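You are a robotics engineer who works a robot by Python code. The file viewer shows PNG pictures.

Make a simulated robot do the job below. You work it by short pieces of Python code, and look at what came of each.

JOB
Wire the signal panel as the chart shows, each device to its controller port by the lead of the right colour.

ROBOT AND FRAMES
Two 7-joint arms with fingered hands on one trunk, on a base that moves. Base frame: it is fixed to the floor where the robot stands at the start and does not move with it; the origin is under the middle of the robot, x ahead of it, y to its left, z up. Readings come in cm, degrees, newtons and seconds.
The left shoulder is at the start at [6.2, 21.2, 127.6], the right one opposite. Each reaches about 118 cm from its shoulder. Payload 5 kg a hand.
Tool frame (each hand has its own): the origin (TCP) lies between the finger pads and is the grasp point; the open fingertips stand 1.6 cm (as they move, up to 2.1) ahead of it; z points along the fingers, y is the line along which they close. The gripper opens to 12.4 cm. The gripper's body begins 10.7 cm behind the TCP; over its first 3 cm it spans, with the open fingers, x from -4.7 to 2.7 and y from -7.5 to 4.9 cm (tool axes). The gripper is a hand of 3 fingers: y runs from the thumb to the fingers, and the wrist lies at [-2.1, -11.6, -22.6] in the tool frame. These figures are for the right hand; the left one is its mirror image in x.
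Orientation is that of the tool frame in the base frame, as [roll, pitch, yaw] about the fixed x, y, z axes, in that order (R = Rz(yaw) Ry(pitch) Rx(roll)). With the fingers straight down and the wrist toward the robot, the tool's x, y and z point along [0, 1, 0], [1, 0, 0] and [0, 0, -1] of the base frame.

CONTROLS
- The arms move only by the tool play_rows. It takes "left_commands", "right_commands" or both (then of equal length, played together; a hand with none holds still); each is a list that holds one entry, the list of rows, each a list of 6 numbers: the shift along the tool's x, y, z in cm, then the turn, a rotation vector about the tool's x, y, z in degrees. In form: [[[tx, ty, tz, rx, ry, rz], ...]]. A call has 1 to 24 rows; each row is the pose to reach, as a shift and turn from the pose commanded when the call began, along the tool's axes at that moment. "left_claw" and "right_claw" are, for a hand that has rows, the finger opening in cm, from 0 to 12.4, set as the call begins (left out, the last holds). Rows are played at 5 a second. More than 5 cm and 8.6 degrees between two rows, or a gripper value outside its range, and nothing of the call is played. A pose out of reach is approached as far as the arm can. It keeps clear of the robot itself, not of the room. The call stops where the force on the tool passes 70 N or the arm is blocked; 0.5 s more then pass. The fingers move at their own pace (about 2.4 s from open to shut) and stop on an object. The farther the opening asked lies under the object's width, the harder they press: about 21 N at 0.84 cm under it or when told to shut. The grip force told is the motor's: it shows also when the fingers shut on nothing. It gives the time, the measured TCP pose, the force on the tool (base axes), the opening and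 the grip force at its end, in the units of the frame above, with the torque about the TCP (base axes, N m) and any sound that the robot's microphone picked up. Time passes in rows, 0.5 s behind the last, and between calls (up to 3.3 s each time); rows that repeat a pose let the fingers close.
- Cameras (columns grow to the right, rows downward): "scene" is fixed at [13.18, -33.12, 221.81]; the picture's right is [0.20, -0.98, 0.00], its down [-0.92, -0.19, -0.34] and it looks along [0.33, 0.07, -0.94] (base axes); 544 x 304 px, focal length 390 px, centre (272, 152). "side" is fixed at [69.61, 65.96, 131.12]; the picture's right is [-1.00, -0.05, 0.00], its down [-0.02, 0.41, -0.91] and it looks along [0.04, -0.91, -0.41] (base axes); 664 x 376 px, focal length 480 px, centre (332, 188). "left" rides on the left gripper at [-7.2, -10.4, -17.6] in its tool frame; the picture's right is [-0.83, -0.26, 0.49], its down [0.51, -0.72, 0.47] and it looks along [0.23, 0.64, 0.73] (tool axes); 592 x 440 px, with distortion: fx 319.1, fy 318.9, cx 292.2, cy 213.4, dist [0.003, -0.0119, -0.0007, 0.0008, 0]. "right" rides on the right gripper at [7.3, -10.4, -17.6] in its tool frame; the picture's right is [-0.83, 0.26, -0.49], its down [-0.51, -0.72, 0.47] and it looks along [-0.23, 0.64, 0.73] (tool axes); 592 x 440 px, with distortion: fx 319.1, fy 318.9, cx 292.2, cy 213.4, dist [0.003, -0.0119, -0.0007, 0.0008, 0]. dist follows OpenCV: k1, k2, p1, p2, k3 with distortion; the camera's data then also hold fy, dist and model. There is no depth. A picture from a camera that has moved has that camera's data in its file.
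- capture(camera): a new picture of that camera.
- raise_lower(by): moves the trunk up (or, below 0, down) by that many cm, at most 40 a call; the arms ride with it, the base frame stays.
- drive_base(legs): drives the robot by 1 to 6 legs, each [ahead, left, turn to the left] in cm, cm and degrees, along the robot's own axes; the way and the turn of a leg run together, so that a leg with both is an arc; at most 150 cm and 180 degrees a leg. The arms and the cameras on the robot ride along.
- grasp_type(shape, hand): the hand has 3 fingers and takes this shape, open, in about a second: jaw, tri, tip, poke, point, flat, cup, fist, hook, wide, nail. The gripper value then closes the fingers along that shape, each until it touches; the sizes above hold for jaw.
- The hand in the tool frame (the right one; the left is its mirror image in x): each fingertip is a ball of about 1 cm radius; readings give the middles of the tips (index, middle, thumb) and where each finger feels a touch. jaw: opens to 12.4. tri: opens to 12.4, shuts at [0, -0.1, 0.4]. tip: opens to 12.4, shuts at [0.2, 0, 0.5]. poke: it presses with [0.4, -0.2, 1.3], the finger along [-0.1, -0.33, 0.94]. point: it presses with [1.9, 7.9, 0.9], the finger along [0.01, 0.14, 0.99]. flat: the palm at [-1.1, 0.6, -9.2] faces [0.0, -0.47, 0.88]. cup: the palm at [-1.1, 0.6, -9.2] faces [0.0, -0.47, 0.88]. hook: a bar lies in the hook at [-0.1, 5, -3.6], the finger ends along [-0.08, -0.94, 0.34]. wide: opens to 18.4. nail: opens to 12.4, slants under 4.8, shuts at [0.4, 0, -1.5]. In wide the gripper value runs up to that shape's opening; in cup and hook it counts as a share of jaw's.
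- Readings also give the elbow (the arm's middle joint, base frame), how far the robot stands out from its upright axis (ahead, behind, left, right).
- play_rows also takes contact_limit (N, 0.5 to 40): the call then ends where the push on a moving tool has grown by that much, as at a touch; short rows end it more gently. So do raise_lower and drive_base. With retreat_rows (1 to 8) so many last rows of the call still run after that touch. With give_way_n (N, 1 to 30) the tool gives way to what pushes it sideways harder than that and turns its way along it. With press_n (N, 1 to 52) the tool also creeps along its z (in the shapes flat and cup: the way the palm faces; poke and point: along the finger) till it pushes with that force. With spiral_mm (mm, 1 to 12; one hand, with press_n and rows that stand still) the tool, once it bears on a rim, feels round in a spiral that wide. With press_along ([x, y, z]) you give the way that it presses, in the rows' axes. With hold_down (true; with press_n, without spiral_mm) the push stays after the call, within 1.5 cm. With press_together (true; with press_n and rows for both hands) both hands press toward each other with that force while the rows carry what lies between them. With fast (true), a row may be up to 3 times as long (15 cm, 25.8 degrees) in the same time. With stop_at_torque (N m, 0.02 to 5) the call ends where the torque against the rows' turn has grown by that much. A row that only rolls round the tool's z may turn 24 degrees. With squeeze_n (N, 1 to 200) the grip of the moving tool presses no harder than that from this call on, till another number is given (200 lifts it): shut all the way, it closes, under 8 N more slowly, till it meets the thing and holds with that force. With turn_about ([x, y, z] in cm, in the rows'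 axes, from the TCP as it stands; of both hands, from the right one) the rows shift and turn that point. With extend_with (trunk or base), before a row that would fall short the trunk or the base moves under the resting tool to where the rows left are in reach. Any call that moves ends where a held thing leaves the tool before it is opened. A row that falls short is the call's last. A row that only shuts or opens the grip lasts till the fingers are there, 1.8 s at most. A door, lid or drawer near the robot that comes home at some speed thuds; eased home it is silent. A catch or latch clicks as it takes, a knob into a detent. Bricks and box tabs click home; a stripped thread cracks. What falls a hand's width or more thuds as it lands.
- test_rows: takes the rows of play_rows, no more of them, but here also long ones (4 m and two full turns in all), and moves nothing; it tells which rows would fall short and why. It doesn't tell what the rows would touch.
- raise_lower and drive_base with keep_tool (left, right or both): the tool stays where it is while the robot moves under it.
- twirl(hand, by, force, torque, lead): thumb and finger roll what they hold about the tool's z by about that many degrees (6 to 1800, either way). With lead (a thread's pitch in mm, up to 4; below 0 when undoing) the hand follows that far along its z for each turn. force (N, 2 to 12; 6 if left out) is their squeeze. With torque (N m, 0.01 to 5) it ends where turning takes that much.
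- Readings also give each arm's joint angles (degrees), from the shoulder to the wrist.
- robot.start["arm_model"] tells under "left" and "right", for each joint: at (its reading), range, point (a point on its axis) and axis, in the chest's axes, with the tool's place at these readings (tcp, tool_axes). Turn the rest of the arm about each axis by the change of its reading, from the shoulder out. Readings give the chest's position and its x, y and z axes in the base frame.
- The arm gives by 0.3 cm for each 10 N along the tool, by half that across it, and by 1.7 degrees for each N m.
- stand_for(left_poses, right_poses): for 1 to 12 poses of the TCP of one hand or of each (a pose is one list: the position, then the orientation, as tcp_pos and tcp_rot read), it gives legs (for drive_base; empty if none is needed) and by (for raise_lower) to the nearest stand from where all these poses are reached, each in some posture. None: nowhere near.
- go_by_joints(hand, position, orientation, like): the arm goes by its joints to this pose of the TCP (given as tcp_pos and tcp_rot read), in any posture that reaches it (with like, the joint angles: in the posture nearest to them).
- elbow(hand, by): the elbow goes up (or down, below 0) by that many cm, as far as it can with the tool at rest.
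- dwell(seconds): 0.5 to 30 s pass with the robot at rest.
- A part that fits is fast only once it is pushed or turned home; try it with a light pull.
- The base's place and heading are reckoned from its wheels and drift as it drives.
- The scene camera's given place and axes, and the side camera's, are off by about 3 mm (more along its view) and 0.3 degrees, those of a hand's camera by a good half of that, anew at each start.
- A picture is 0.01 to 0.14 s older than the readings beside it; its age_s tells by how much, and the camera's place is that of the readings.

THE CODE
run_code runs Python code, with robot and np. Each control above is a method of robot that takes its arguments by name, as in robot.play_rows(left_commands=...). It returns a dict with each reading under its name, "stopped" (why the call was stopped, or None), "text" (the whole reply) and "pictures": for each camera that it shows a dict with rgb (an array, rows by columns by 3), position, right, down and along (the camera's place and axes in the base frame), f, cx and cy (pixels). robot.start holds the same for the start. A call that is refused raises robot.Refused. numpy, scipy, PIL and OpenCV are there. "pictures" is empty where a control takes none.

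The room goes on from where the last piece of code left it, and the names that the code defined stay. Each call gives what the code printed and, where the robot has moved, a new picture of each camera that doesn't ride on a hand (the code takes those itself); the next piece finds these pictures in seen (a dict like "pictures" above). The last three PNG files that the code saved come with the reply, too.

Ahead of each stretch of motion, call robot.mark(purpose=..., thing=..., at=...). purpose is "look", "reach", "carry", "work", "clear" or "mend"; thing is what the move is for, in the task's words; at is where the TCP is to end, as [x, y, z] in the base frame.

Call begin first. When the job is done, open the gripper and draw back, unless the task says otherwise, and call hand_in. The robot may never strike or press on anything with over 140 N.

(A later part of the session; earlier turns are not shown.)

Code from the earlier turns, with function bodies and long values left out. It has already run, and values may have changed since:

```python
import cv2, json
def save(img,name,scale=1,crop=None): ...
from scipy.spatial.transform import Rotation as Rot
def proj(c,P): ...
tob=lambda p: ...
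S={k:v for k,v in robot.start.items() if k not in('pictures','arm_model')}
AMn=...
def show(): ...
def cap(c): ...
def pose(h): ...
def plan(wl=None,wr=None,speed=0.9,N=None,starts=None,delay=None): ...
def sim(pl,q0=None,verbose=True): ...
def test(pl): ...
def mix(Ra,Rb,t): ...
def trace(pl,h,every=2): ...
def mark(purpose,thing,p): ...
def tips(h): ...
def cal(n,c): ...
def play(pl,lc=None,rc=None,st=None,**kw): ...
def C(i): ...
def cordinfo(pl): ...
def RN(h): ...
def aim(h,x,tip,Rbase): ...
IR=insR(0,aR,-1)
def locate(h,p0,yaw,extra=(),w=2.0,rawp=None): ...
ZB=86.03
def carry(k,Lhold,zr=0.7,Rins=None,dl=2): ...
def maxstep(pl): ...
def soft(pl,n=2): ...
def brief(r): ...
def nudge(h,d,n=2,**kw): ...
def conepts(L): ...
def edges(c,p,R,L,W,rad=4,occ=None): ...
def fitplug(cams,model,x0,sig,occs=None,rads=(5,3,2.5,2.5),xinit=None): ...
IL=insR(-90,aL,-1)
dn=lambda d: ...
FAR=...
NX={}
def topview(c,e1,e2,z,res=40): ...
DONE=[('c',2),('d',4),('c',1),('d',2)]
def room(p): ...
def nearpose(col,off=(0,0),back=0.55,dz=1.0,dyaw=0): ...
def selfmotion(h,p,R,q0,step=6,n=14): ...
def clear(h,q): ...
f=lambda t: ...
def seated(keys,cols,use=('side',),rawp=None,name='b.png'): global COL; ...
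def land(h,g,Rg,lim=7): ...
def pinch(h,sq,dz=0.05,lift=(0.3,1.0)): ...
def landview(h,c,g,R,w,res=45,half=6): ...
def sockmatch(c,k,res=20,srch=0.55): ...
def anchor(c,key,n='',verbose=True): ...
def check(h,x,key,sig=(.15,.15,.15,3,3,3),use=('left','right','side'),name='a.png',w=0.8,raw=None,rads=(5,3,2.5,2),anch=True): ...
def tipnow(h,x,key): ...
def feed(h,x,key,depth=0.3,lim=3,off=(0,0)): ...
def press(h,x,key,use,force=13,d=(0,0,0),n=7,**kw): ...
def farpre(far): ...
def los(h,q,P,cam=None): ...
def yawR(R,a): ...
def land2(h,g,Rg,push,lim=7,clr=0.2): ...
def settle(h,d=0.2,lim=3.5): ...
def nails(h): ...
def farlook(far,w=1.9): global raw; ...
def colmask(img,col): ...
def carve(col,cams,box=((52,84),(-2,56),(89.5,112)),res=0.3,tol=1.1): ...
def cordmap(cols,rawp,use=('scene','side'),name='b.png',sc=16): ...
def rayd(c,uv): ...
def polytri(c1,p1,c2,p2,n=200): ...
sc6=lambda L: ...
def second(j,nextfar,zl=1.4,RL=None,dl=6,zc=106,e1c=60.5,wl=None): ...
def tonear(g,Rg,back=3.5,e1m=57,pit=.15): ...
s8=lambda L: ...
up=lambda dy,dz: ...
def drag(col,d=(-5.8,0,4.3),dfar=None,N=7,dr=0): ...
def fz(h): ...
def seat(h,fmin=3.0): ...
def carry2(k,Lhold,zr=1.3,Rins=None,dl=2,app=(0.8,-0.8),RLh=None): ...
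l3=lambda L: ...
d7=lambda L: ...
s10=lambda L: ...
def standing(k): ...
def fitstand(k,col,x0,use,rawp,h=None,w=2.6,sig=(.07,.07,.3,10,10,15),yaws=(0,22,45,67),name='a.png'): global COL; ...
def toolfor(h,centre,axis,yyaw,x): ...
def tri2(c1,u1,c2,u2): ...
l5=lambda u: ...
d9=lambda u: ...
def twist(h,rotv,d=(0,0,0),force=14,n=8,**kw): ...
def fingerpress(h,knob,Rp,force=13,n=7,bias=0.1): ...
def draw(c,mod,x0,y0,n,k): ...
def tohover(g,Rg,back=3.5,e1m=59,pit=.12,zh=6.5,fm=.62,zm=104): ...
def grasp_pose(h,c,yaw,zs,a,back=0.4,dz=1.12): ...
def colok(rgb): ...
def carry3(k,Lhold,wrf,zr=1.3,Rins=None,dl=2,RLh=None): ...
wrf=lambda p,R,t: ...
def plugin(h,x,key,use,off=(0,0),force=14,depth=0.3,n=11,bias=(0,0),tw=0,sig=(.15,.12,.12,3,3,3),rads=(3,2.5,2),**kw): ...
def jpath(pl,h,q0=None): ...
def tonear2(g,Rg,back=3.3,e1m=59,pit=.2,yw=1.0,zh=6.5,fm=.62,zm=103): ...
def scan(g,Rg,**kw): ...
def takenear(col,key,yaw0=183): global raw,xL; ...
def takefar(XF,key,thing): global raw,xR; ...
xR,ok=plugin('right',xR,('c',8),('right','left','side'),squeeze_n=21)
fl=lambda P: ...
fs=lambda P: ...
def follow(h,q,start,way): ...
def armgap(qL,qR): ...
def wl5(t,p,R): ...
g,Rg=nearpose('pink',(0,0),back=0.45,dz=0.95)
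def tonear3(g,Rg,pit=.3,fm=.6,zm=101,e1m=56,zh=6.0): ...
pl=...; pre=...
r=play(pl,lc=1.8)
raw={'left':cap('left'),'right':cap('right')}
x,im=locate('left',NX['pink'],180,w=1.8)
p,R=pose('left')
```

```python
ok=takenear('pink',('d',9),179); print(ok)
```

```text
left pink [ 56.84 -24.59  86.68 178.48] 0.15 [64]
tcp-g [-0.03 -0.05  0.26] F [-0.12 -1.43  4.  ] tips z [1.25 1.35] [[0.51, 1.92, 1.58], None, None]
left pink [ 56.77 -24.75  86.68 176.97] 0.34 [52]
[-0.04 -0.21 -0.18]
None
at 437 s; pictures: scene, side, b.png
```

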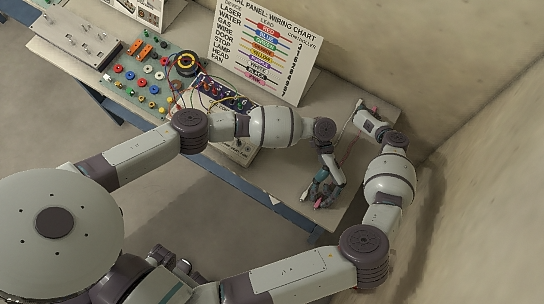

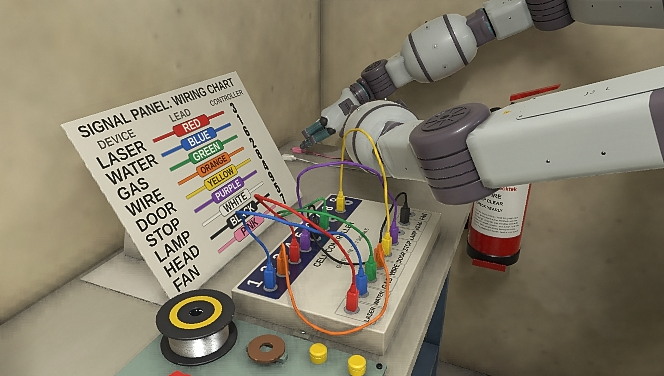

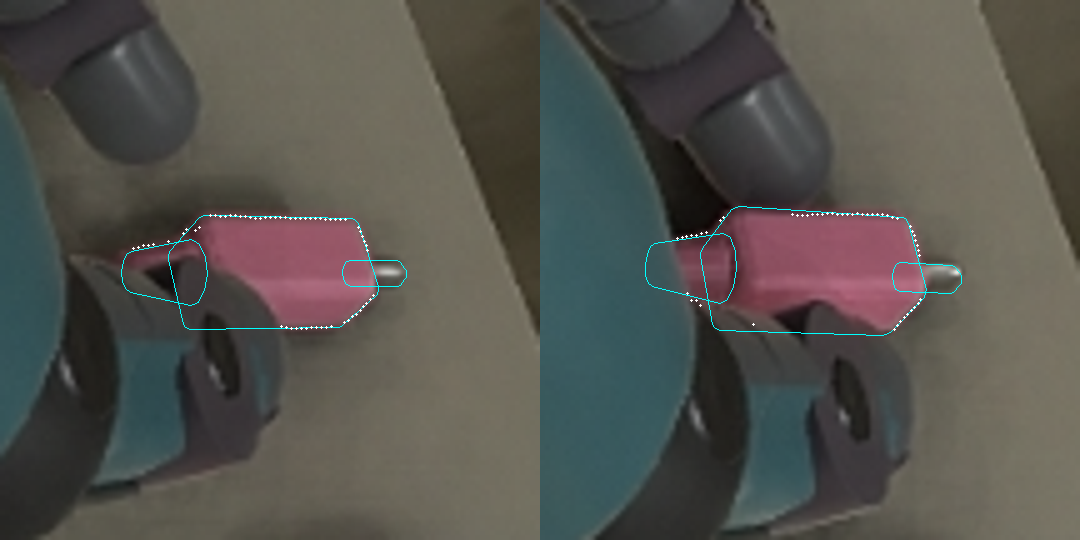

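```python
p,R=pose('left'); r=play({'left':[(p+[0,-0.08,-0.15],R)]*2}); print(tob(S['left_wrist_force']),S.get('left_touch'),tips('left')[[0,2],2]-ZB)
t=S.get('left_touch')
if t and t[0] is not None and t[2] is not None:
    r=pinch('left',12,dz=0.04 if fz('left')<7 else -0.02); show()
    xL,raw=check('left',[0.95,-0.1,-0.65,5,0,-3],('d',9),sig=(.3,.08,.15,3,3,4),use=('left',),w=0.8,anch=False)
```

```text
[0.23 0.83 6.9 ] [[0.5, 2.03, 1.48], None, [0.67, -2.31, 1.59]] [1.16 1.32]
['time_s: 439.8']
w  g 5.6 F [ 0.03 -0.95  0.  ] [[-0.33, 1.6, 0.47], [1.24, -0.41, -6.89], [0.05, -1.4, 0.25]] [[-0.2, 0.93, 0.51], None, [-0.15, -0.46, 0.43]]
left tcp [ 57.85 -24.72  88.24] q [ 91.  -7. -84.  46. 129. -78. -24.] elbow [ 51.  21. 109.] wrist [ 77. -14. 100.] F [ 0.03 -0.95  0.  ] w 1.06 g 5.6
right tcp [ 96.6  -25.19  89.71] q [ 116.   41. -127.   62.   12.   30.   19.] elbow [ 42. -41. 127.] wrist [ 81. -37. 105.] F [-0.03 -0.22  0.6 ] w 1.9 g 0.0
left x [ 0.63 -0.06 -0.53 12.57 -0.61 -3.15] rms 0.17 n [30] axis [-1.    0.05  0.01] tip-sock [ -5.74 -30.96  -2.24]
code28:51: RuntimeWarning: invalid value encountered in cast
  f=lambda uv:((uv-[x0,y0])*scale).round().astype(np.int32)
at 440 s; pictures: scene, side, a.png
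```

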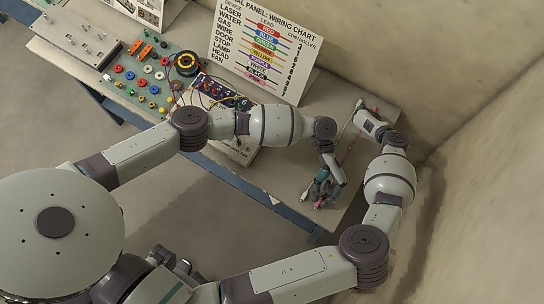

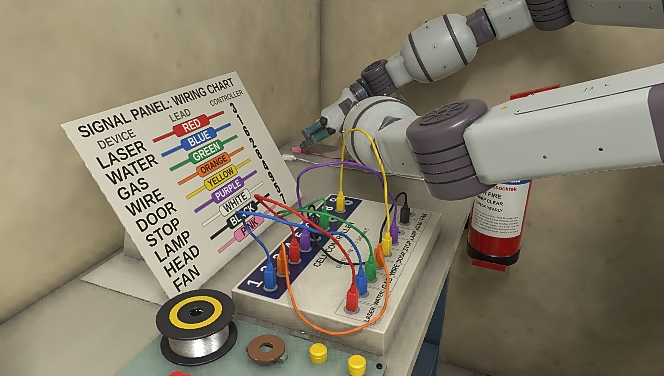

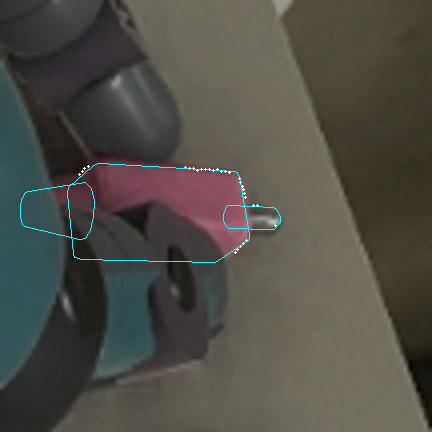

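```python
XF,gR,RgR=farlook(np.array(FAR['pink'])); print(gR,pose('right')[0])
pl={'right':[(gR+RgR@[0,0,-1.3]+[0,0,0.35],RgR),(gR,RgR)]}; sim(pl); test(pl)
```

```text
far [ 99.92 -25.44  86.68  -1.65] 0.13 37
[ 98.99 -25.3   87.44] [ 96.6  -25.19  89.71]
rows 2 {('right', 'bench'): (4.4, 'cam', 1)}
  right [ 112.   38. -125.   54.   13.   31.   19.] elbow [ 44. -39. 124.]
every row is in reach
at 440 s; pictures: scene, side, a.png
```

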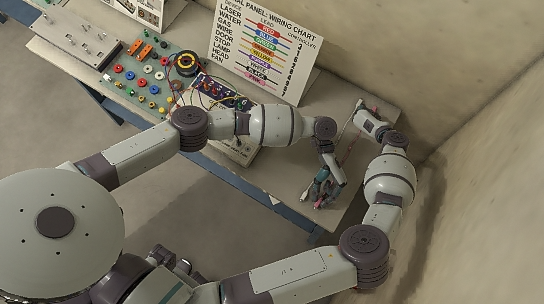

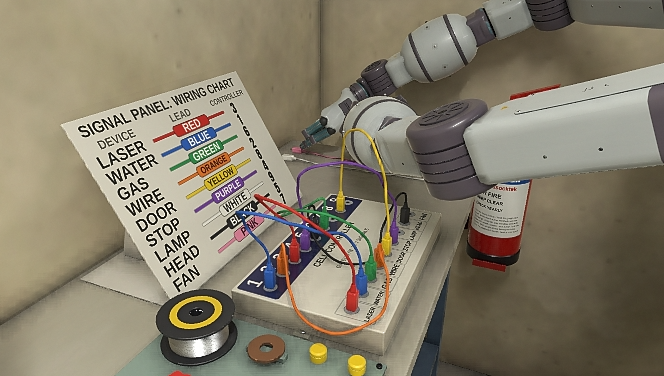

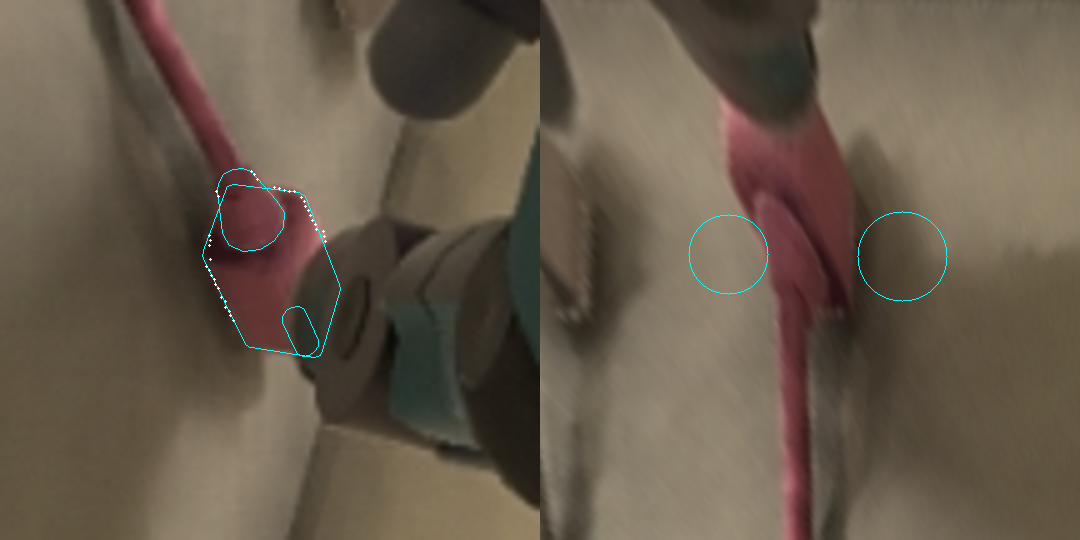

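```python
ok=takefar(XF,('c',7),'pink lead, far plug'); print(ok)
```

```text
tcp-g [-0.05 -0.02  0.33] F [-1.95 -0.5   7.  ] tips z [1.14 1.27] [[0.61, 2.1, 1.75], None, [0.38, -2.42, 1.65]]
right pink [ 99.78 -25.47  86.68 -18.65] 0.29 [42]
[ 0.05 -0.01 -0.09] [1.14 1.27]
['time_s: 443.6']
w  g 5.7 F [-0.55 -0.52  0.6 ] [[0.31, 1.45, 0.51], [-1.27, -0.36, -6.87], [-0.11, -1.52, 0.43]] [[0.18, 0.87, 0.5], None, [-0.06, -0.61, 0.35]]
left tcp [ 57.69 -24.64  88.16] q [ 91.  -7. -84.  46. 129. -78. -24.] elbow [ 51.  21. 108.] wrist [ 78. -14. 100.] F [-0.05 -0.44 -1.  ] w 1.21 g 5.3
right tcp [ 99.03 -25.3   88.26] q [ 113.   38. -126.   55.   12.   32.   20.] elbow [ 43. -39. 124.] wrist [ 83. -37. 104.] F [-0.55 -0.52  0.6 ] w 0.76 g 5.7
right x [ 0.78  0.11 -0.75 -0.22 -1.03  0.75] rms 0.1 n [13] axis [ 1.   -0.01  0.01] tip-sock [ 29.12 -39.18  -2.44]
True
at 444 s; pictures: scene, side, b.png, a.png
```

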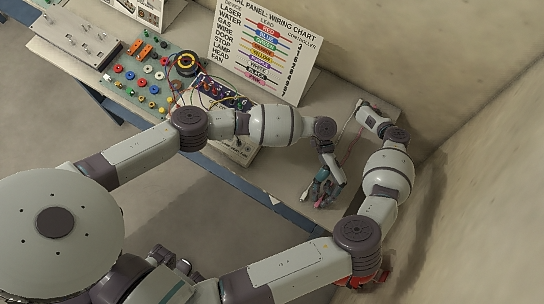

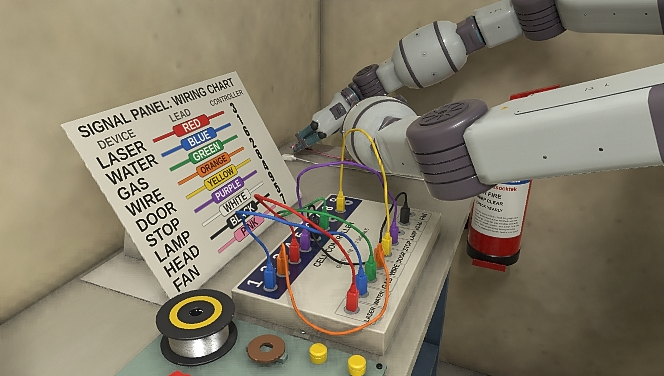

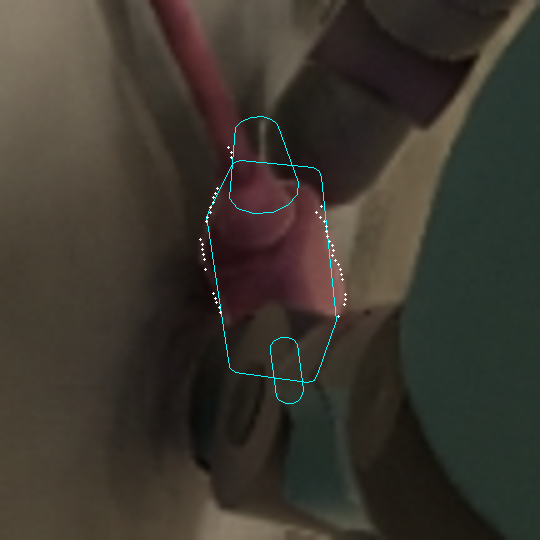

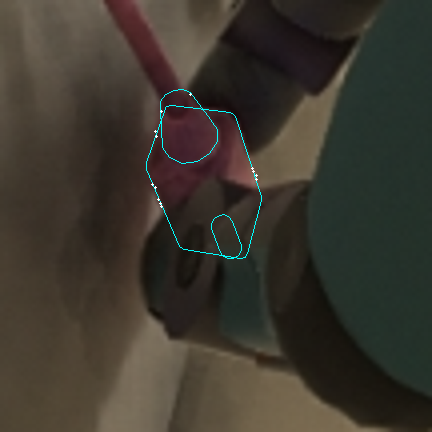

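```python
pl_,Rl=pose('left'); pr_,Rr=pose('right')
tg=aim('right',xR,C(7)+[0.1,-0.05,1.4],IR); Lh=np.array([60,24,111.])
f=lambda t:pl_[1]+(Lh[1]-pl_[1])*t
wl=[([58.8,f(.03),97],Rl),([59.3,f(.2),104.5],mix(Rl,IL,.17)),([59.5,f(.55),111],mix(Rl,IL,.58)),([60,f(.9),112],mix(Rl,IL,.93)),(Lh,IL)]
wr=[(pr_+[-0.8,0,2.7],Rr),([95.5,-22,97],mix(Rr,tg[1],.08)),([90.5,-13,103],mix(Rr,tg[1],.35)),([83,2,104],mix(Rr,tg[1],.82)),(tg[0]+[6.3,-1.5,5],tg[1]),(tg[0]+[5.6,0,1.2],tg[1]),(tg[0]+[3,0,0.2],tg[1]),tg]
pl=plan(wl,wr,speed=0.88); N=len(pl['left']); print(N)
pl['left']=plan(wl,None,N=N-4)['left']; pl['left']+=[pl['left'][-1]]*4
pl=soft(pl); sim(pl); print(maxstep(pl)); test(pl); cordinfo(pl)
for i in range(0,len(pl['left']),2): print(i,pl['left'][i][0].round(),pl['right'][i][0].round(1))
```

```text
22
rows 23 {('left', 'bench'): (5.7, 'hand', 0), ('left', 'plugs'): (4.6, 'fore', 0), ('right', 'plugs'): (4.6, 'hand', 19), 'arms': (3.8, 'hand', 'cam', 4)}
  left [113.  71. -83. 137.  76. -48. -25.] elbow [ 31.  76. 127.]
  right [ 115.   40. -113.  110.   35.  -28.  117.] elbow [ 43. -40. 126.]
0.86
every row is in reach
  gap,low [(34, 83), (30, 87), (27, 91), (26, 94), (26, 96), (26, 98), (26, 99), (27, 100), (28, 99), (26, 95), (24, 92), (24, 91)]
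0 [ 58. -25.  89.] [ 98.7 -25.3  89.6]
2 [ 59. -23.  96.] [ 96.1 -23.   95.9]
4 [ 59. -18. 102.] [ 93.4 -18.5 100.3]
6 [ 59. -11. 106.] [ 91.3 -14.5 102.6]
8 [ 59.  -5. 109.] [ 89.2 -10.6 103.3]
10 [ 59.   2. 111.] [ 87.3  -7.  103.7]
12 [ 60.   9. 112.] [ 85.4  -3.2 103.9]
14 [ 60.  16. 112.] [ 83.3   1.2 104. ]
16 [ 60.  23. 111.] [ 81.2   6.7 102.8]
18 [ 60.  24. 111.] [79.1 12.6 97.8]
20 [ 60.  24. 111.] [74.1 13.2 94.6]
22 [ 60.  24. 111.] [73.1 13.2 94.6]
at 444 s; pictures: scene, side
```

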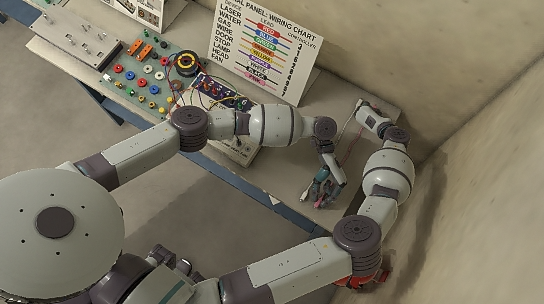

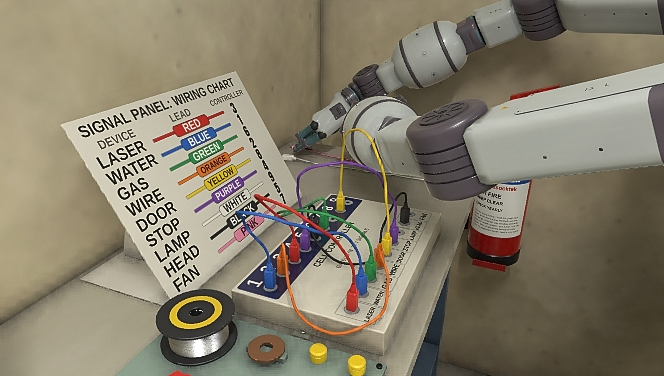

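```python
wr2=wr[:5]+[(tg[0]+[5.7,0,1.3],tg[1])]
pl=plan(wl,wr2,speed=0.88); N=len(pl['left'])
pl['left']=plan(wl,None,N=N-1)['left']; pl['left']+=[pl['left'][-1]]
pl['right']+=[(tg[0]+[a,0,b],tg[1]) for a,b in((4.6,.5),(3.1,.15),(1.6,0),(.5,0),(0,0))]; pl['left']+=[pl['left'][-1]]*5
sim(pl); print(maxstep(pl),len(pl['left']))
mark('carry','pink lead, plug to port 7',tg[0])
r=play(pl); show()
xR,raw=check('right',xR,('c',7),sig=(.2,.15,.2,4,5,5),use=('right','left','side'))
save(np.hstack([cv2.resize(raw['side']['rgb'][100:300,260:440],None,fx=4.4,fy=4.4,interpolation=cv2.INTER_CUBIC),cv2.resize(raw['right']['rgb'],None,fx=2,fy=2,interpolation=cv2.INTER_CUBIC)]),'b.png')
```

```text
rows 26 {('left', 'bench'): (5.5, 'hand', 0), ('left', 'plugs'): (4.5, 'fore', 0), ('right', 'plugs'): (4.4, 'hand', 22), 'arms': (2.6, 'hand', 'cam', 5)}
  left [113.  71. -83. 137.  76. -48. -26.] elbow [ 31.  76. 127.]
  right [ 115.   40. -113.  110.   35.  -28.  117.] elbow [ 43. -40. 126.]
0.84 26
left tcp [ 59.99  23.91 111.19] q [111.  71. -82. 137.  76. -48. -26.] elbow [ 30.  76. 127.] wrist [ 49.  36. 131.] F [-0.52  0.55 -0.4 ] w 0.94 g 5.3
right tcp [73.29 13.07 94.56] q [ 116.   40. -114.  110.   34.  -27.  119.] elbow [ 43. -40. 127.] wrist [ 62.  -3. 110.] F [ 0.92 -0.19  0.6 ] w 0.43 g 6.4
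   right anchor [-0.03 -0.06] n 1 sd [0. 0.]
   left anchor [-0.11 -0.05] n 3 sd [0.02 0.01]
   side no socket seen
right x [ 0.67  0.08 -0.78 -4.04 -2.03 -2.19] rms 0.2 n [24, 31, 26] axis [-0.05 -0.02 -1.  ] tip-sock [ 0.16 -0.08  1.52]
at 451 s; pictures: scene, side, a.png, b.png
```

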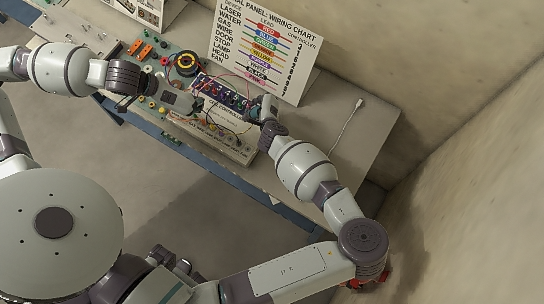

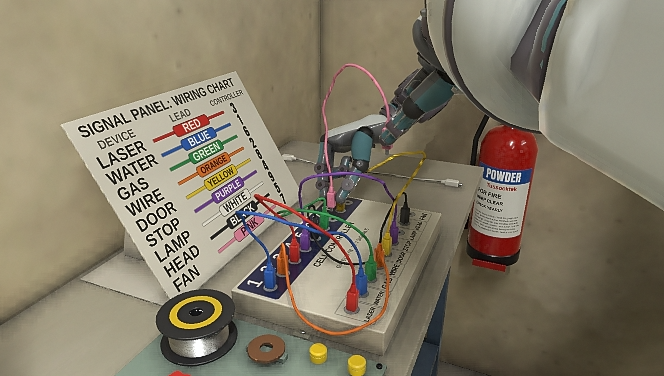

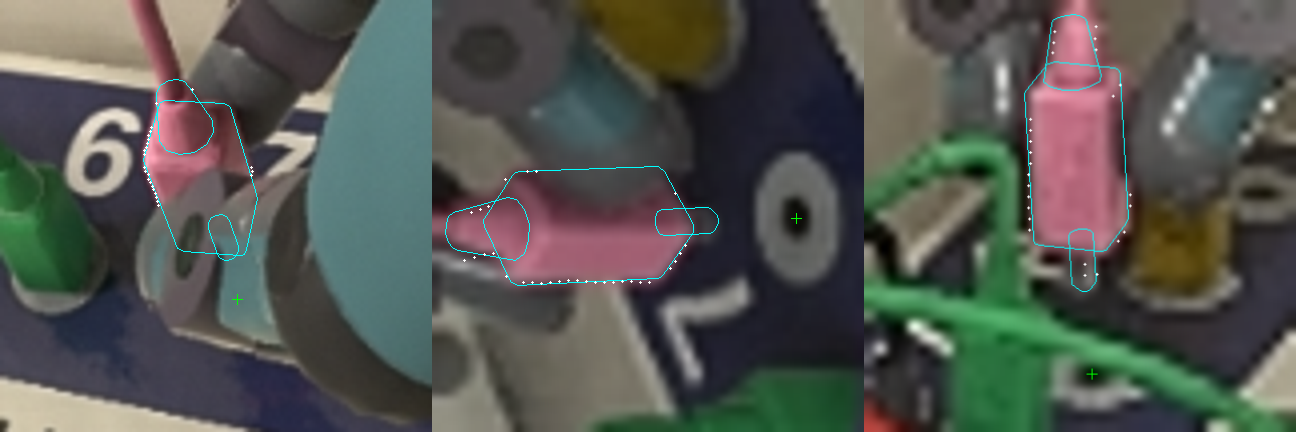

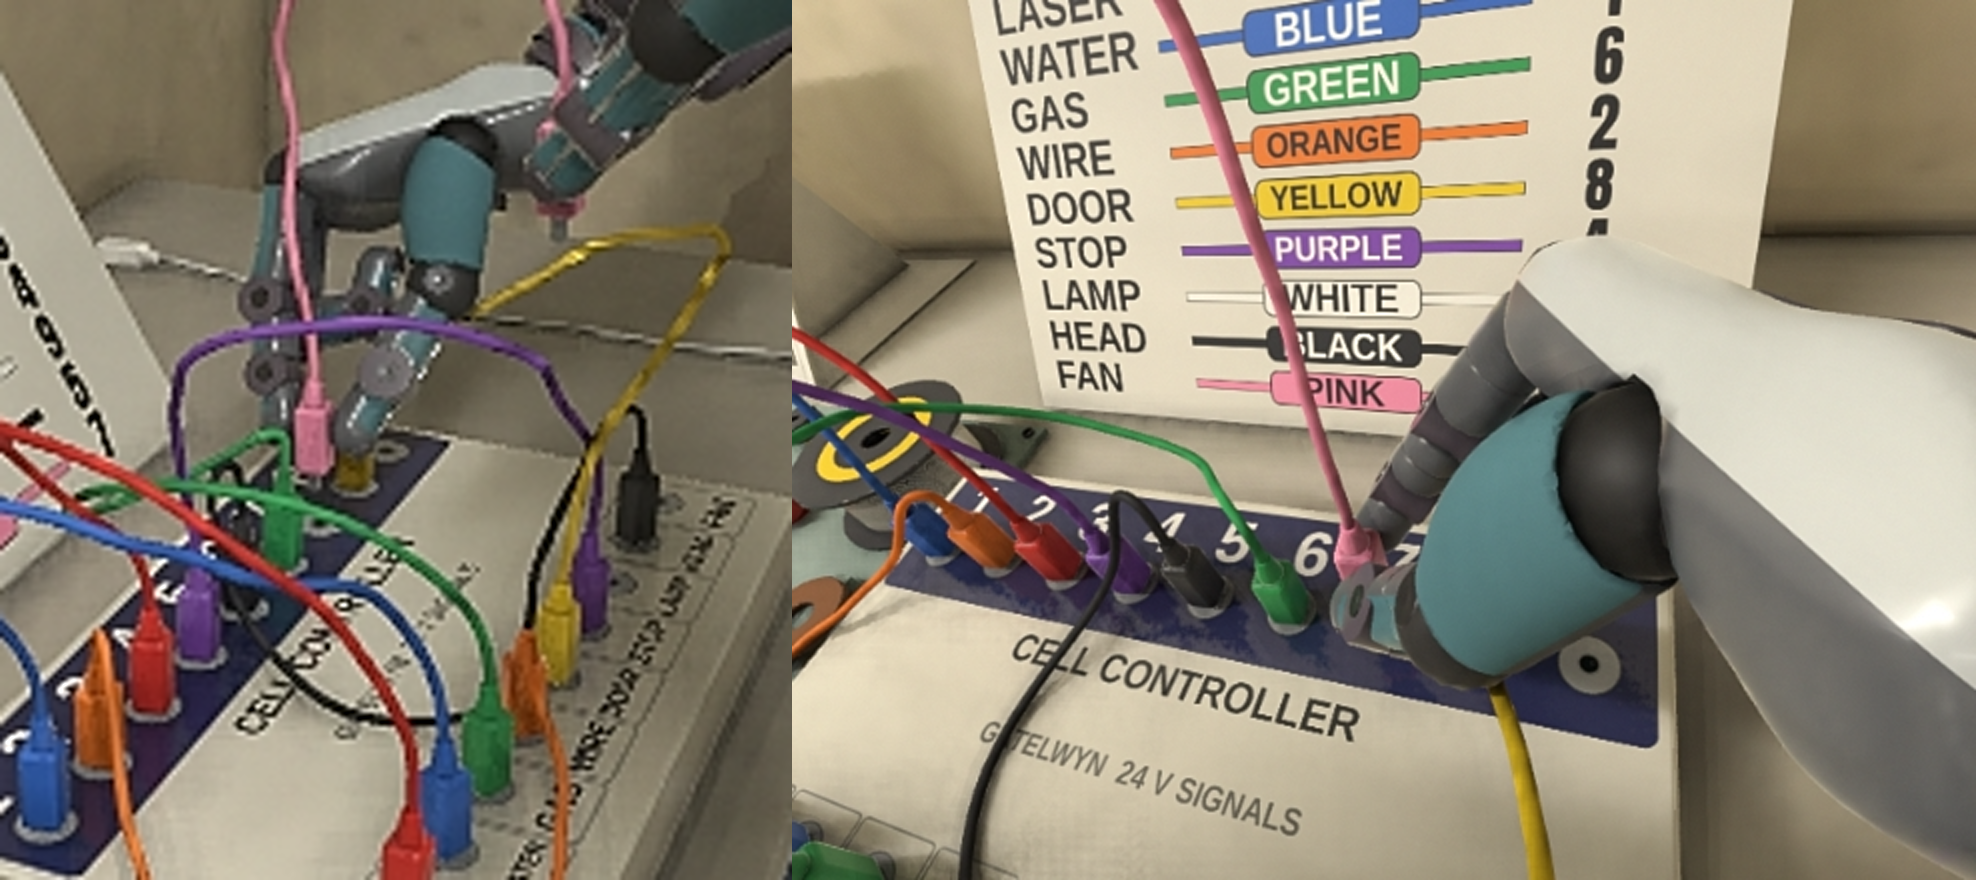

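```python
xR,ok=plugin('right',xR,('c',7),('right','left','side'),squeeze_n=21); print(ok)
```

```text
NOTE stopped in row 6 (right hand): the force on the tool changed by as much as was asked; the commanded pose now lies on the row's line, as far along as the tool got ["stopped in row 6 (right hand): the force on the tool changed by as much as was asked; the commanded pose now lies on the row's line, as far along as the tool got"]
fed: tip-sock [-0.16 -0.03 -0.11] F [-0.39 -0.68 -0.5 ] g 7.7
   right no socket seen
   left anchor [ 0.03 -0.06] n 2 sd [0.01 0.01]
   side no socket seen
right x [ 0.77  0.07 -0.88 -3.6  -3.24  0.52] rms 0.21 n [29, 25, 21] axis [ 0.05 -0.02 -1.  ] tip-sock [-0.07 -0.03 -0.2 ]
['time_s: 455.9']
tcp [72.87 12.98 91.77] F [-1.14 -3.29 13.7 ] T [-0.11  0.22  0.07] g 21.1 [[0.43, 1.07, 0.55], [-1.3, -0.3, -7.05], [-0.21, -1.04, 0.24]] [[0.33, 0.84, 0.46], None, [-0.5, -0.83, 0.81]]
   right no socket seen
   left anchor [-0.07 -0.01] n 1 sd [0. 0.]
   side no socket seen
right x [ 0.39  0.1  -0.73 -4.69 -6.42 -1.7 ] rms 0.54 n [22, 14, 13] axis [ 0.01 -0.08 -1.  ] tip-sock [-0.1  -0.42 -0.98]
False
at 456 s; pictures: scene, side, b.png, a.png
```

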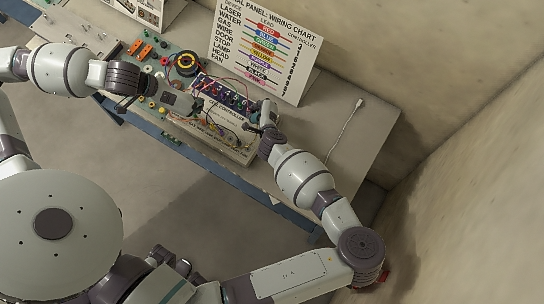

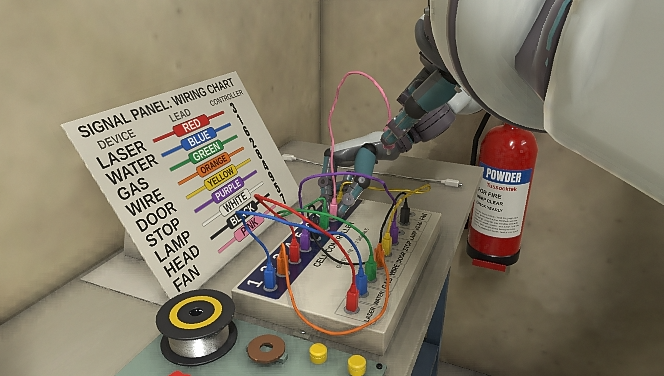

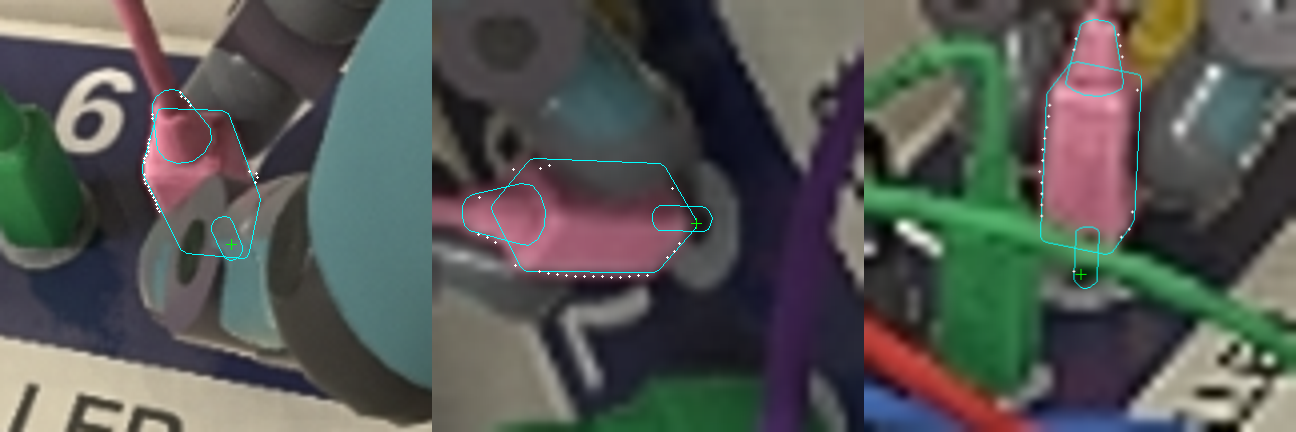

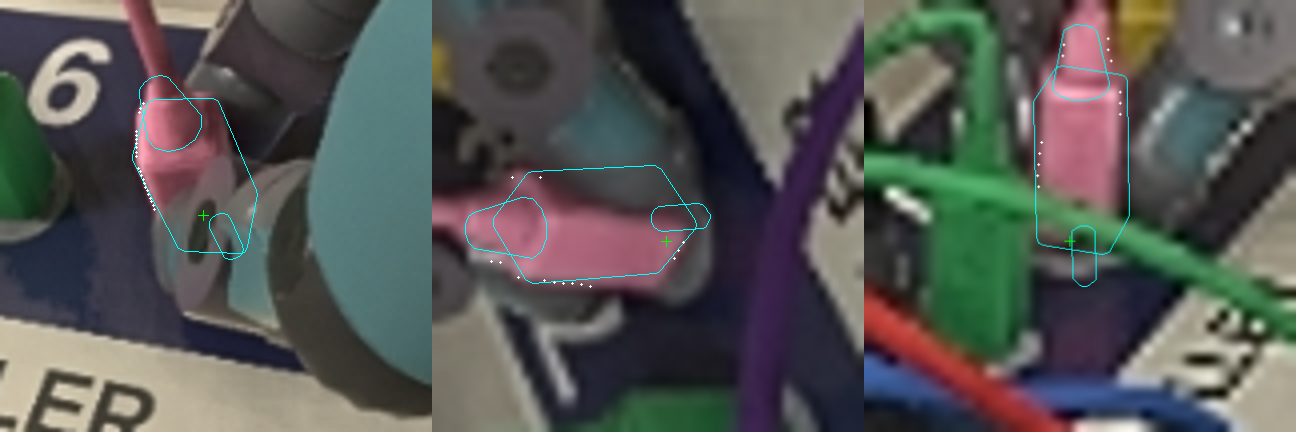

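```python
raw={n:cap(n) for n in('left','right','side')}
x,pc,Rc=fitstand(('c',7),'pink',[0,0,0.4,0,0,0],('left','right','side'),raw,h='right',w=0.3,yaws=(0,20,45,70))
def crop(n,P,half,k):
    c=cal(n,raw[n]); u=proj(c,P)[0].astype(int); im=cv2.copyMakeBorder(raw[n]['rgb'],200,200,200,200,cv2.BORDER_CONSTANT)
    return cv2.resize(im[u[1]+200-half:u[1]+200+half,u[0]+200-half:u[0]+200+half],(k,k),interpolation=cv2.INTER_CUBIC)
P=C(7)+[0,-1,2]
save(np.hstack([crop('right',P,70,640),crop('left',P,50,640),crop('side',P,36,640)]),'b.png')
print(tips('right')-C(7))
```

```text
[-0.04 -0.08  0.22  2.29 -1.96  9.5 ] 0.22 [28, 29, 19]
   [-0.04 -0.03  0.24  2.96 -2.15 18.96] 0.17 [27, 30, 20]
   [-0.09  0.11  0.37  4.66 -1.82 31.41] 0.21 [28, 21, 18]
   [ 0.08 -0.07  0.21  2.49 -3.62 76.21] 0.15 [26, 26, 13]
('c', 7) pink gap 0.24 axis [ 0.04  0.05 -1.  ] y-yaw 109.0 centre [73.   13.86 91.63]
[[ 0.84 -0.3   1.71]
 [-0.69 -6.68  6.13]
 [-1.26 -0.98  1.43]]
at 456 s; pictures: a.png, b.png
```

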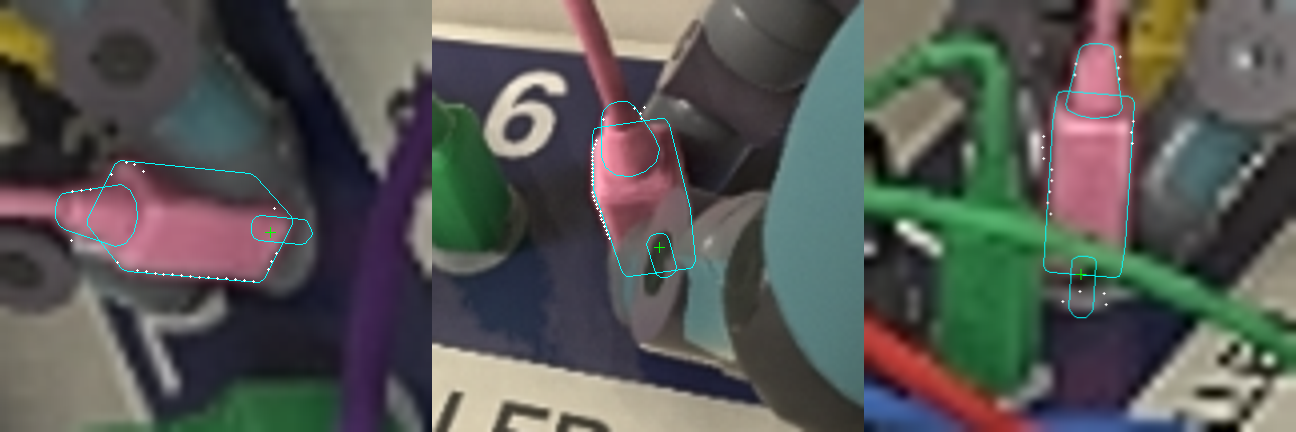

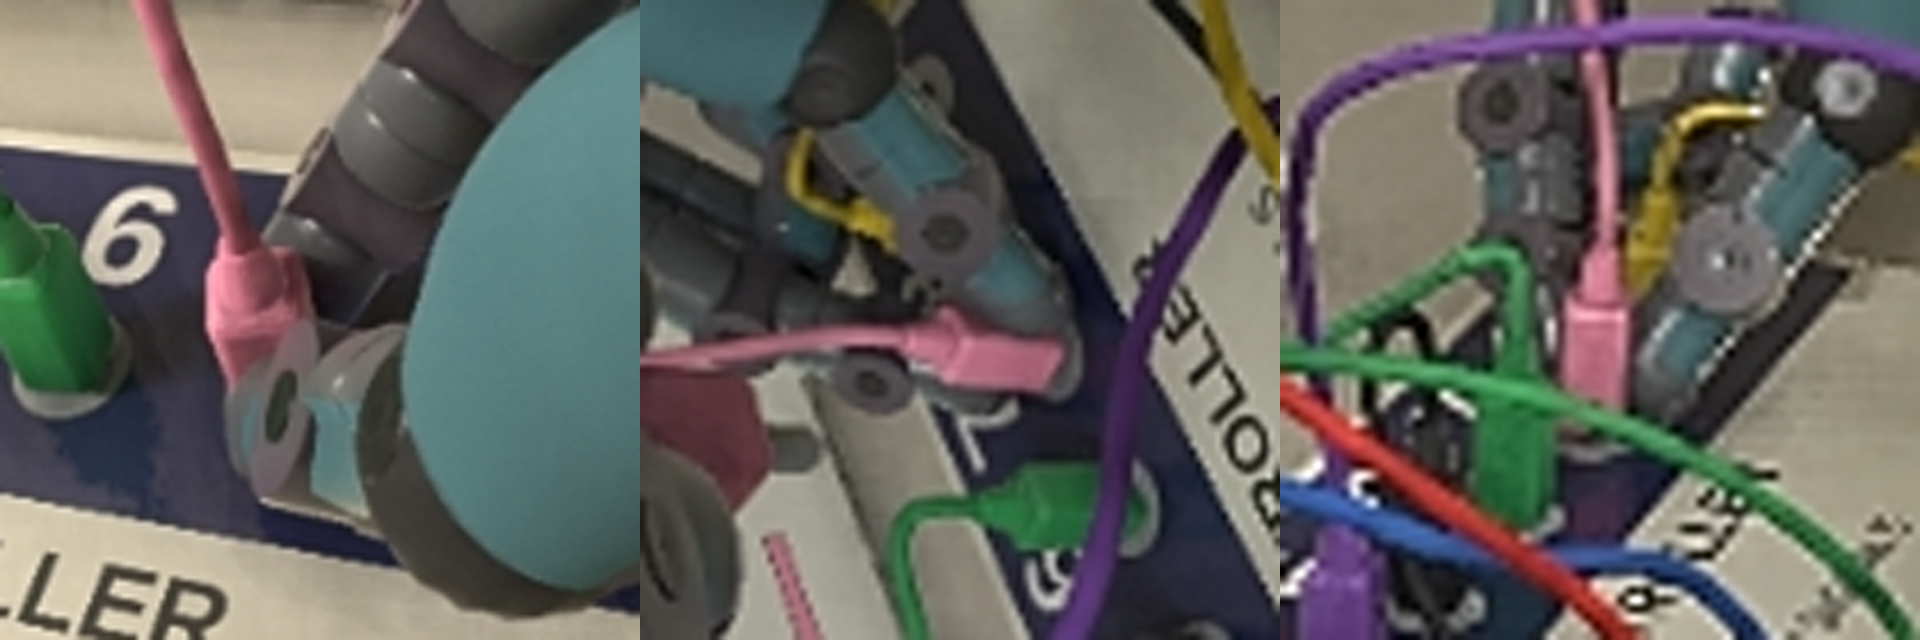

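```python
xg=np.array([1.0,0.13,-0.42,0,0,0]); g,Rg=toolfor('right',pc,np.array([0.02,0.02,-1])/np.linalg.norm([0.02,0.02,1]),10,xg); p,R=pose('right'); print(g,g-p)
mark('mend','pink plug in port 7, grip anew',g)
r=play({'right':[(p+[0,0,0.4],R),(p+(g-p)*0.6+[0,0,0.4],mix(R,Rg,.5)),(g+[0,0.05,0.4],Rg),(g+[0,0.05,0.4],Rg)]},rc=2.0); show()
raw={n:cap(n) for n in('left','right','side')}
x,pc,Rc=fitstand(('c',7),'pink',[0,0,0.3,0,0,0],('left','right','side'),raw,h='right',w=2.0,yaws=(0,20,45,70))
save(np.hstack([crop('right',P,70,640),crop('left',P,50,640),crop('side',P,36,640)]),'b.png')
print(tips('right')-C(7), toolfor('right',pc,Rc[:,0],10,xg)[0]-pose('right')[0])
```

```text
[72.92 13.4  92.62] [0.06 0.42 0.85]
left tcp [ 59.86  23.85 111.18] q [111.  71. -82. 137.  76. -48. -25.] elbow [ 30.  76. 127.] wrist [ 49.  35. 131.] F [-0.62 -0.33  0.3 ] w 0.9 g 5.6
right tcp [72.97 13.61 92.38] q [ 117.   37. -119.  105.   36.  -15.  111.] elbow [ 44. -38. 128.] wrist [ 64.  -4. 108.] F [-0.13  0.06  0.1 ] w 2.15 g 0.1
   [-0.1   0.05  0.12  0.17  0.04  0.11] 0.42 [30, 40, 21]
   [-0.22  0.26  0.46  6.76  3.78 14.11] 0.26 [38, 34, 29]
   [-0.17  0.54  0.87 11.99  3.46 38.22] 0.47 [34, 37, 26]
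   [-0.01  0.19  0.13  2.84 -1.58 70.62] 0.3 [28, 39, 14]
('c', 7) pink gap 0.46 axis [-0.07  0.12 -0.99] y-yaw 104.0 centre [73.   14.01 91.83]
[[ 1.77  0.48  2.21]
 [ 0.31 -4.73  5.41]
 [-2.3  -0.43  2.07]] [ 0.04 -0.15  0.4 ]
at 458 s; pictures: scene, side, a.png, b.png
```

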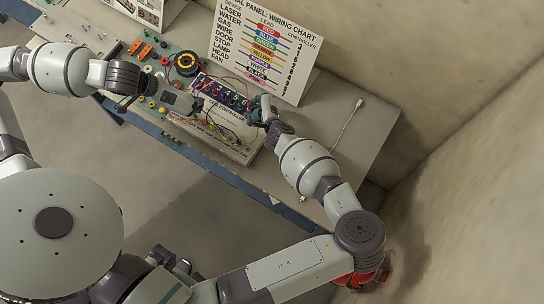

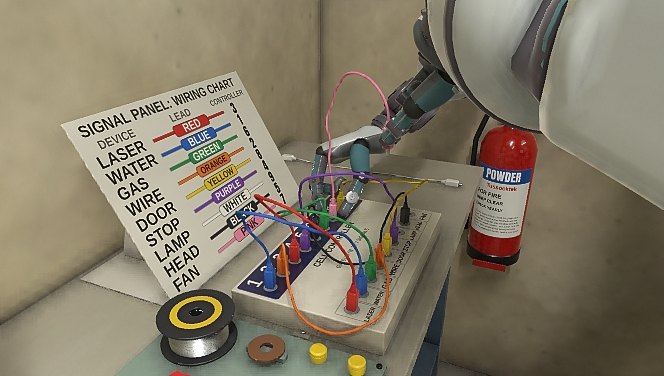

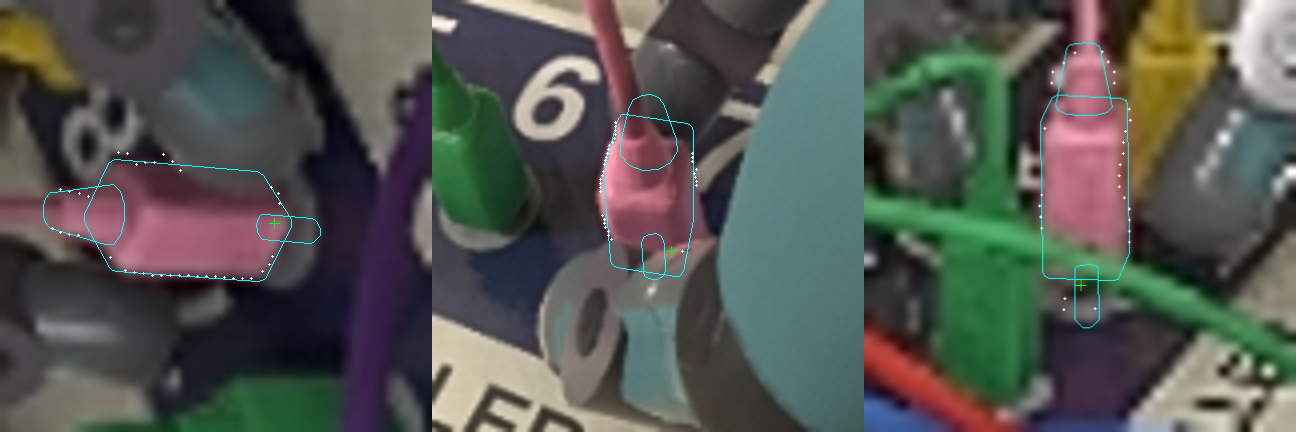

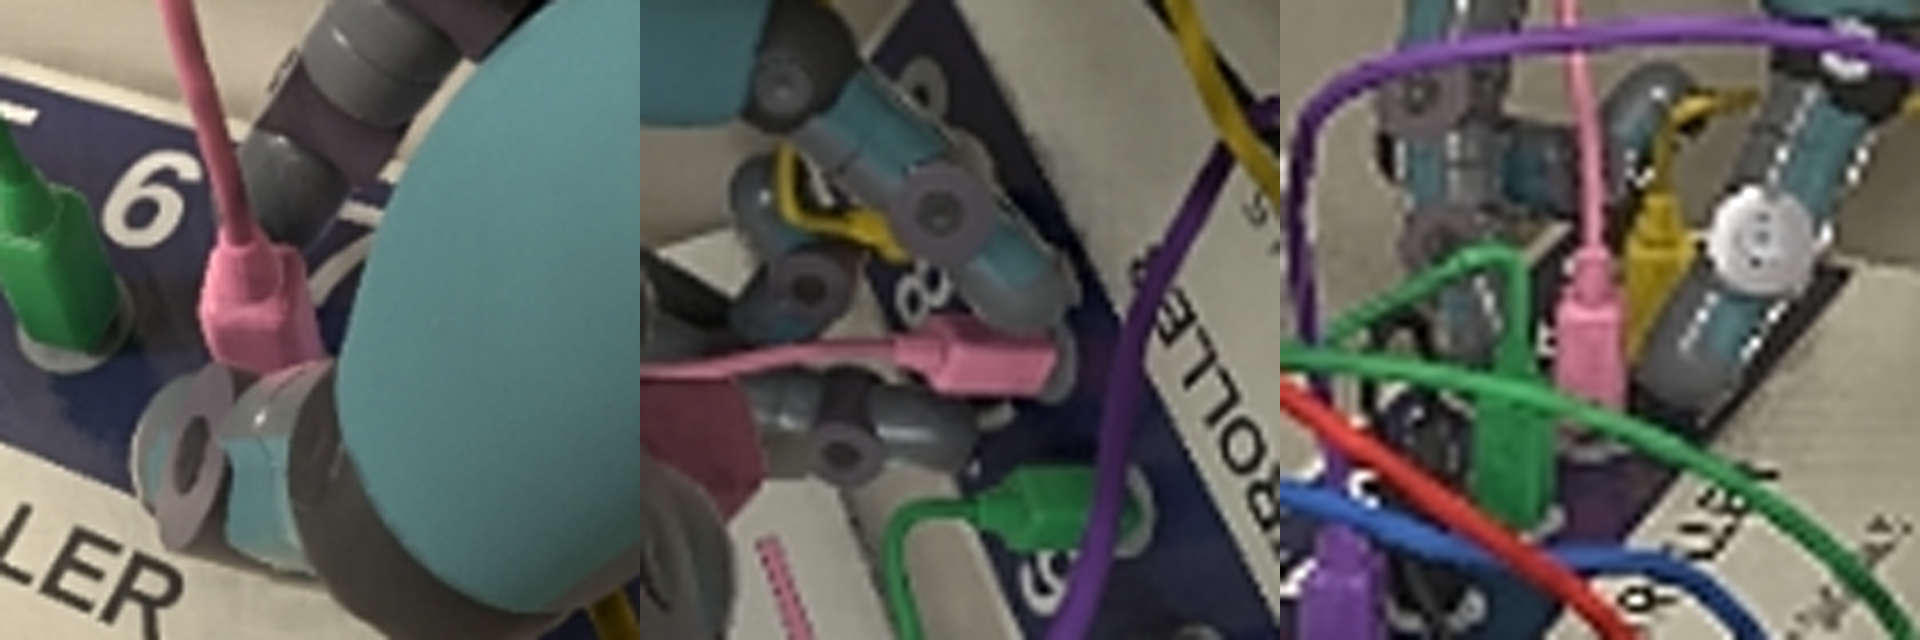

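```python
x1,p1,R1=fitstand(('c',7),'pink',[0,0,0.3,0,0,0],('left','side'),raw,h='right',w=2.0,yaws=(0,10,20,-15),name='a.png')
x0=x1.copy()
x2,p2,R2=fitstand(('c',7),'pink',x0,('right',),raw,h='right',w=2.0,sig=(.4,.4,.05,1,1,8),yaws=(0,10,20),name='b.png')
p,R=pose('right'); print(RN('right').T@R.T@(p2-p), toolfor('right',p2,R2[:,0],10,xg)[0]-p)
```

```text
[-0.    0.01  0.3   1.73 -0.26 15.06] 0.2 [35, 23]
   [ 0.01  0.02  0.33  1.78 -0.76 14.99] 0.2 [35, 26]
   [ 0.01  0.02  0.33  1.68 -1.17 17.63] 0.16 [35, 26]
   [ 0.    0.01  0.33  1.55 -0.56 14.16] 0.19 [35, 26]
('c', 7) pink gap 0.33 axis [ 0.02  0.03 -1.  ] y-yaw 107.6 centre [73.08 13.94 91.72]
   [-0.26 -0.03  0.32  1.7  -0.86  0.13] 0.39 [40]
   [-0.25 -0.05  0.33  1.51 -1.32 10.82] 0.15 [43]
   [-0.29 -0.06  0.34  2.04 -0.67 18.44] 0.12 [43]
('c', 7) pink gap 0.34 axis [ 0.01  0.04 -1.  ] y-yaw 108.5 centre [72.79 13.85 91.73]
[ 0.65 -0.15 -0.26] [-0.24 -0.23  0.33]
at 458 s; pictures: a.png, b.png
```

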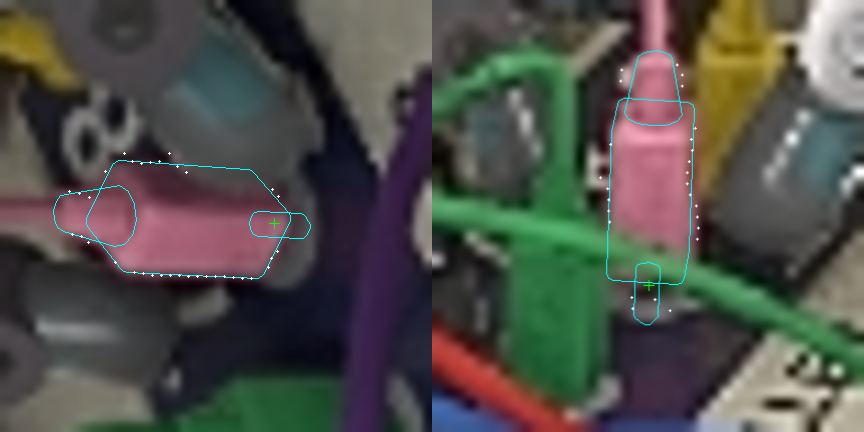

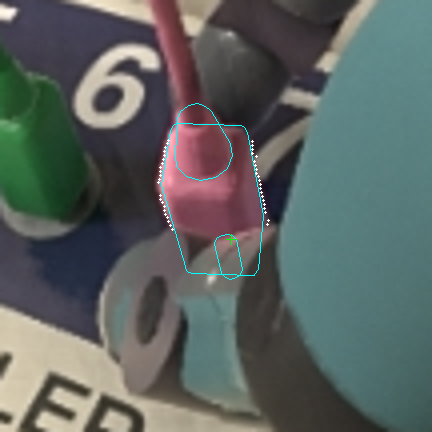

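```python
p,R=pose('right'); g=p+[-0.17,-0.15,0.33]
r=play({'right':[(g,R)]*2})
p,R=pose('right'); r=play({'right':[(p,R)]*3},rc=0.0,squeeze_n=21); print(S['right_fingertips'],S.get('right_touch'),tob(S['right_wrist_force']),S['right_finger_force'])
t=S.get('right_touch')
if t and t[0] is not None and t[2] is not None and S['right_fingertips'][0][1]-S['right_fingertips'][2][1]>2.4:
    mark('work','pink plug into port 7',p-[0,0,0.3])
    F=tob(S['right_wrist_force'])
    r=twist('right',(0,0,0),d=(float(np.clip(F[0]*0.015,-.06,.06)),float(np.clip(F[1]*0.015,-.06,.06)),-0.25),force=14,n=7,squeeze_n=21)
raw={n:cap(n) for n in('left','right','side')}
x1,p1,R1=fitstand(('c',7),'pink',[0,0,0.2,0,0,0],('left','side'),raw,h='right',w=0.8,yaws=(0,15),name='a.png')
```

```text
[[0.33, 1.43, 0.5], [-1.15, -0.28, -6.66], [0.01, -1.3, 0.33]] [[0.2, 0.84, 0.46], None, [0.06, -0.61, 0.38]] [ 1.27  0.89 -0.1 ] 21.1
['time_s: 462.1', 'heard: snap']
tcp [72.91 13.51 92.37] F [ 0.08  0.35 13.4 ] T [-0.02  0.    0.03] g 21.0 [[0.33, 1.43, 0.5], [-1.25, -0.23, -7.04], [0.12, -1.3, 0.34]] [[0.25, 0.78, 0.58], None, [0.12, -0.67, 0.47]]
   [ 0.01  0.02  0.18 -0.61 -0.84 15.11] 0.31 [14, 9]
   [ 0.02  0.01  0.29 -1.15 -1.42 20.88] 0.24 [14, 9]
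('c', 7) pink gap 0.29 axis [ 0.02 -0.02 -1.  ] y-yaw 110.9 centre [73.08 14.01 91.68]
at 462 s; pictures: scene, side, a.png
```

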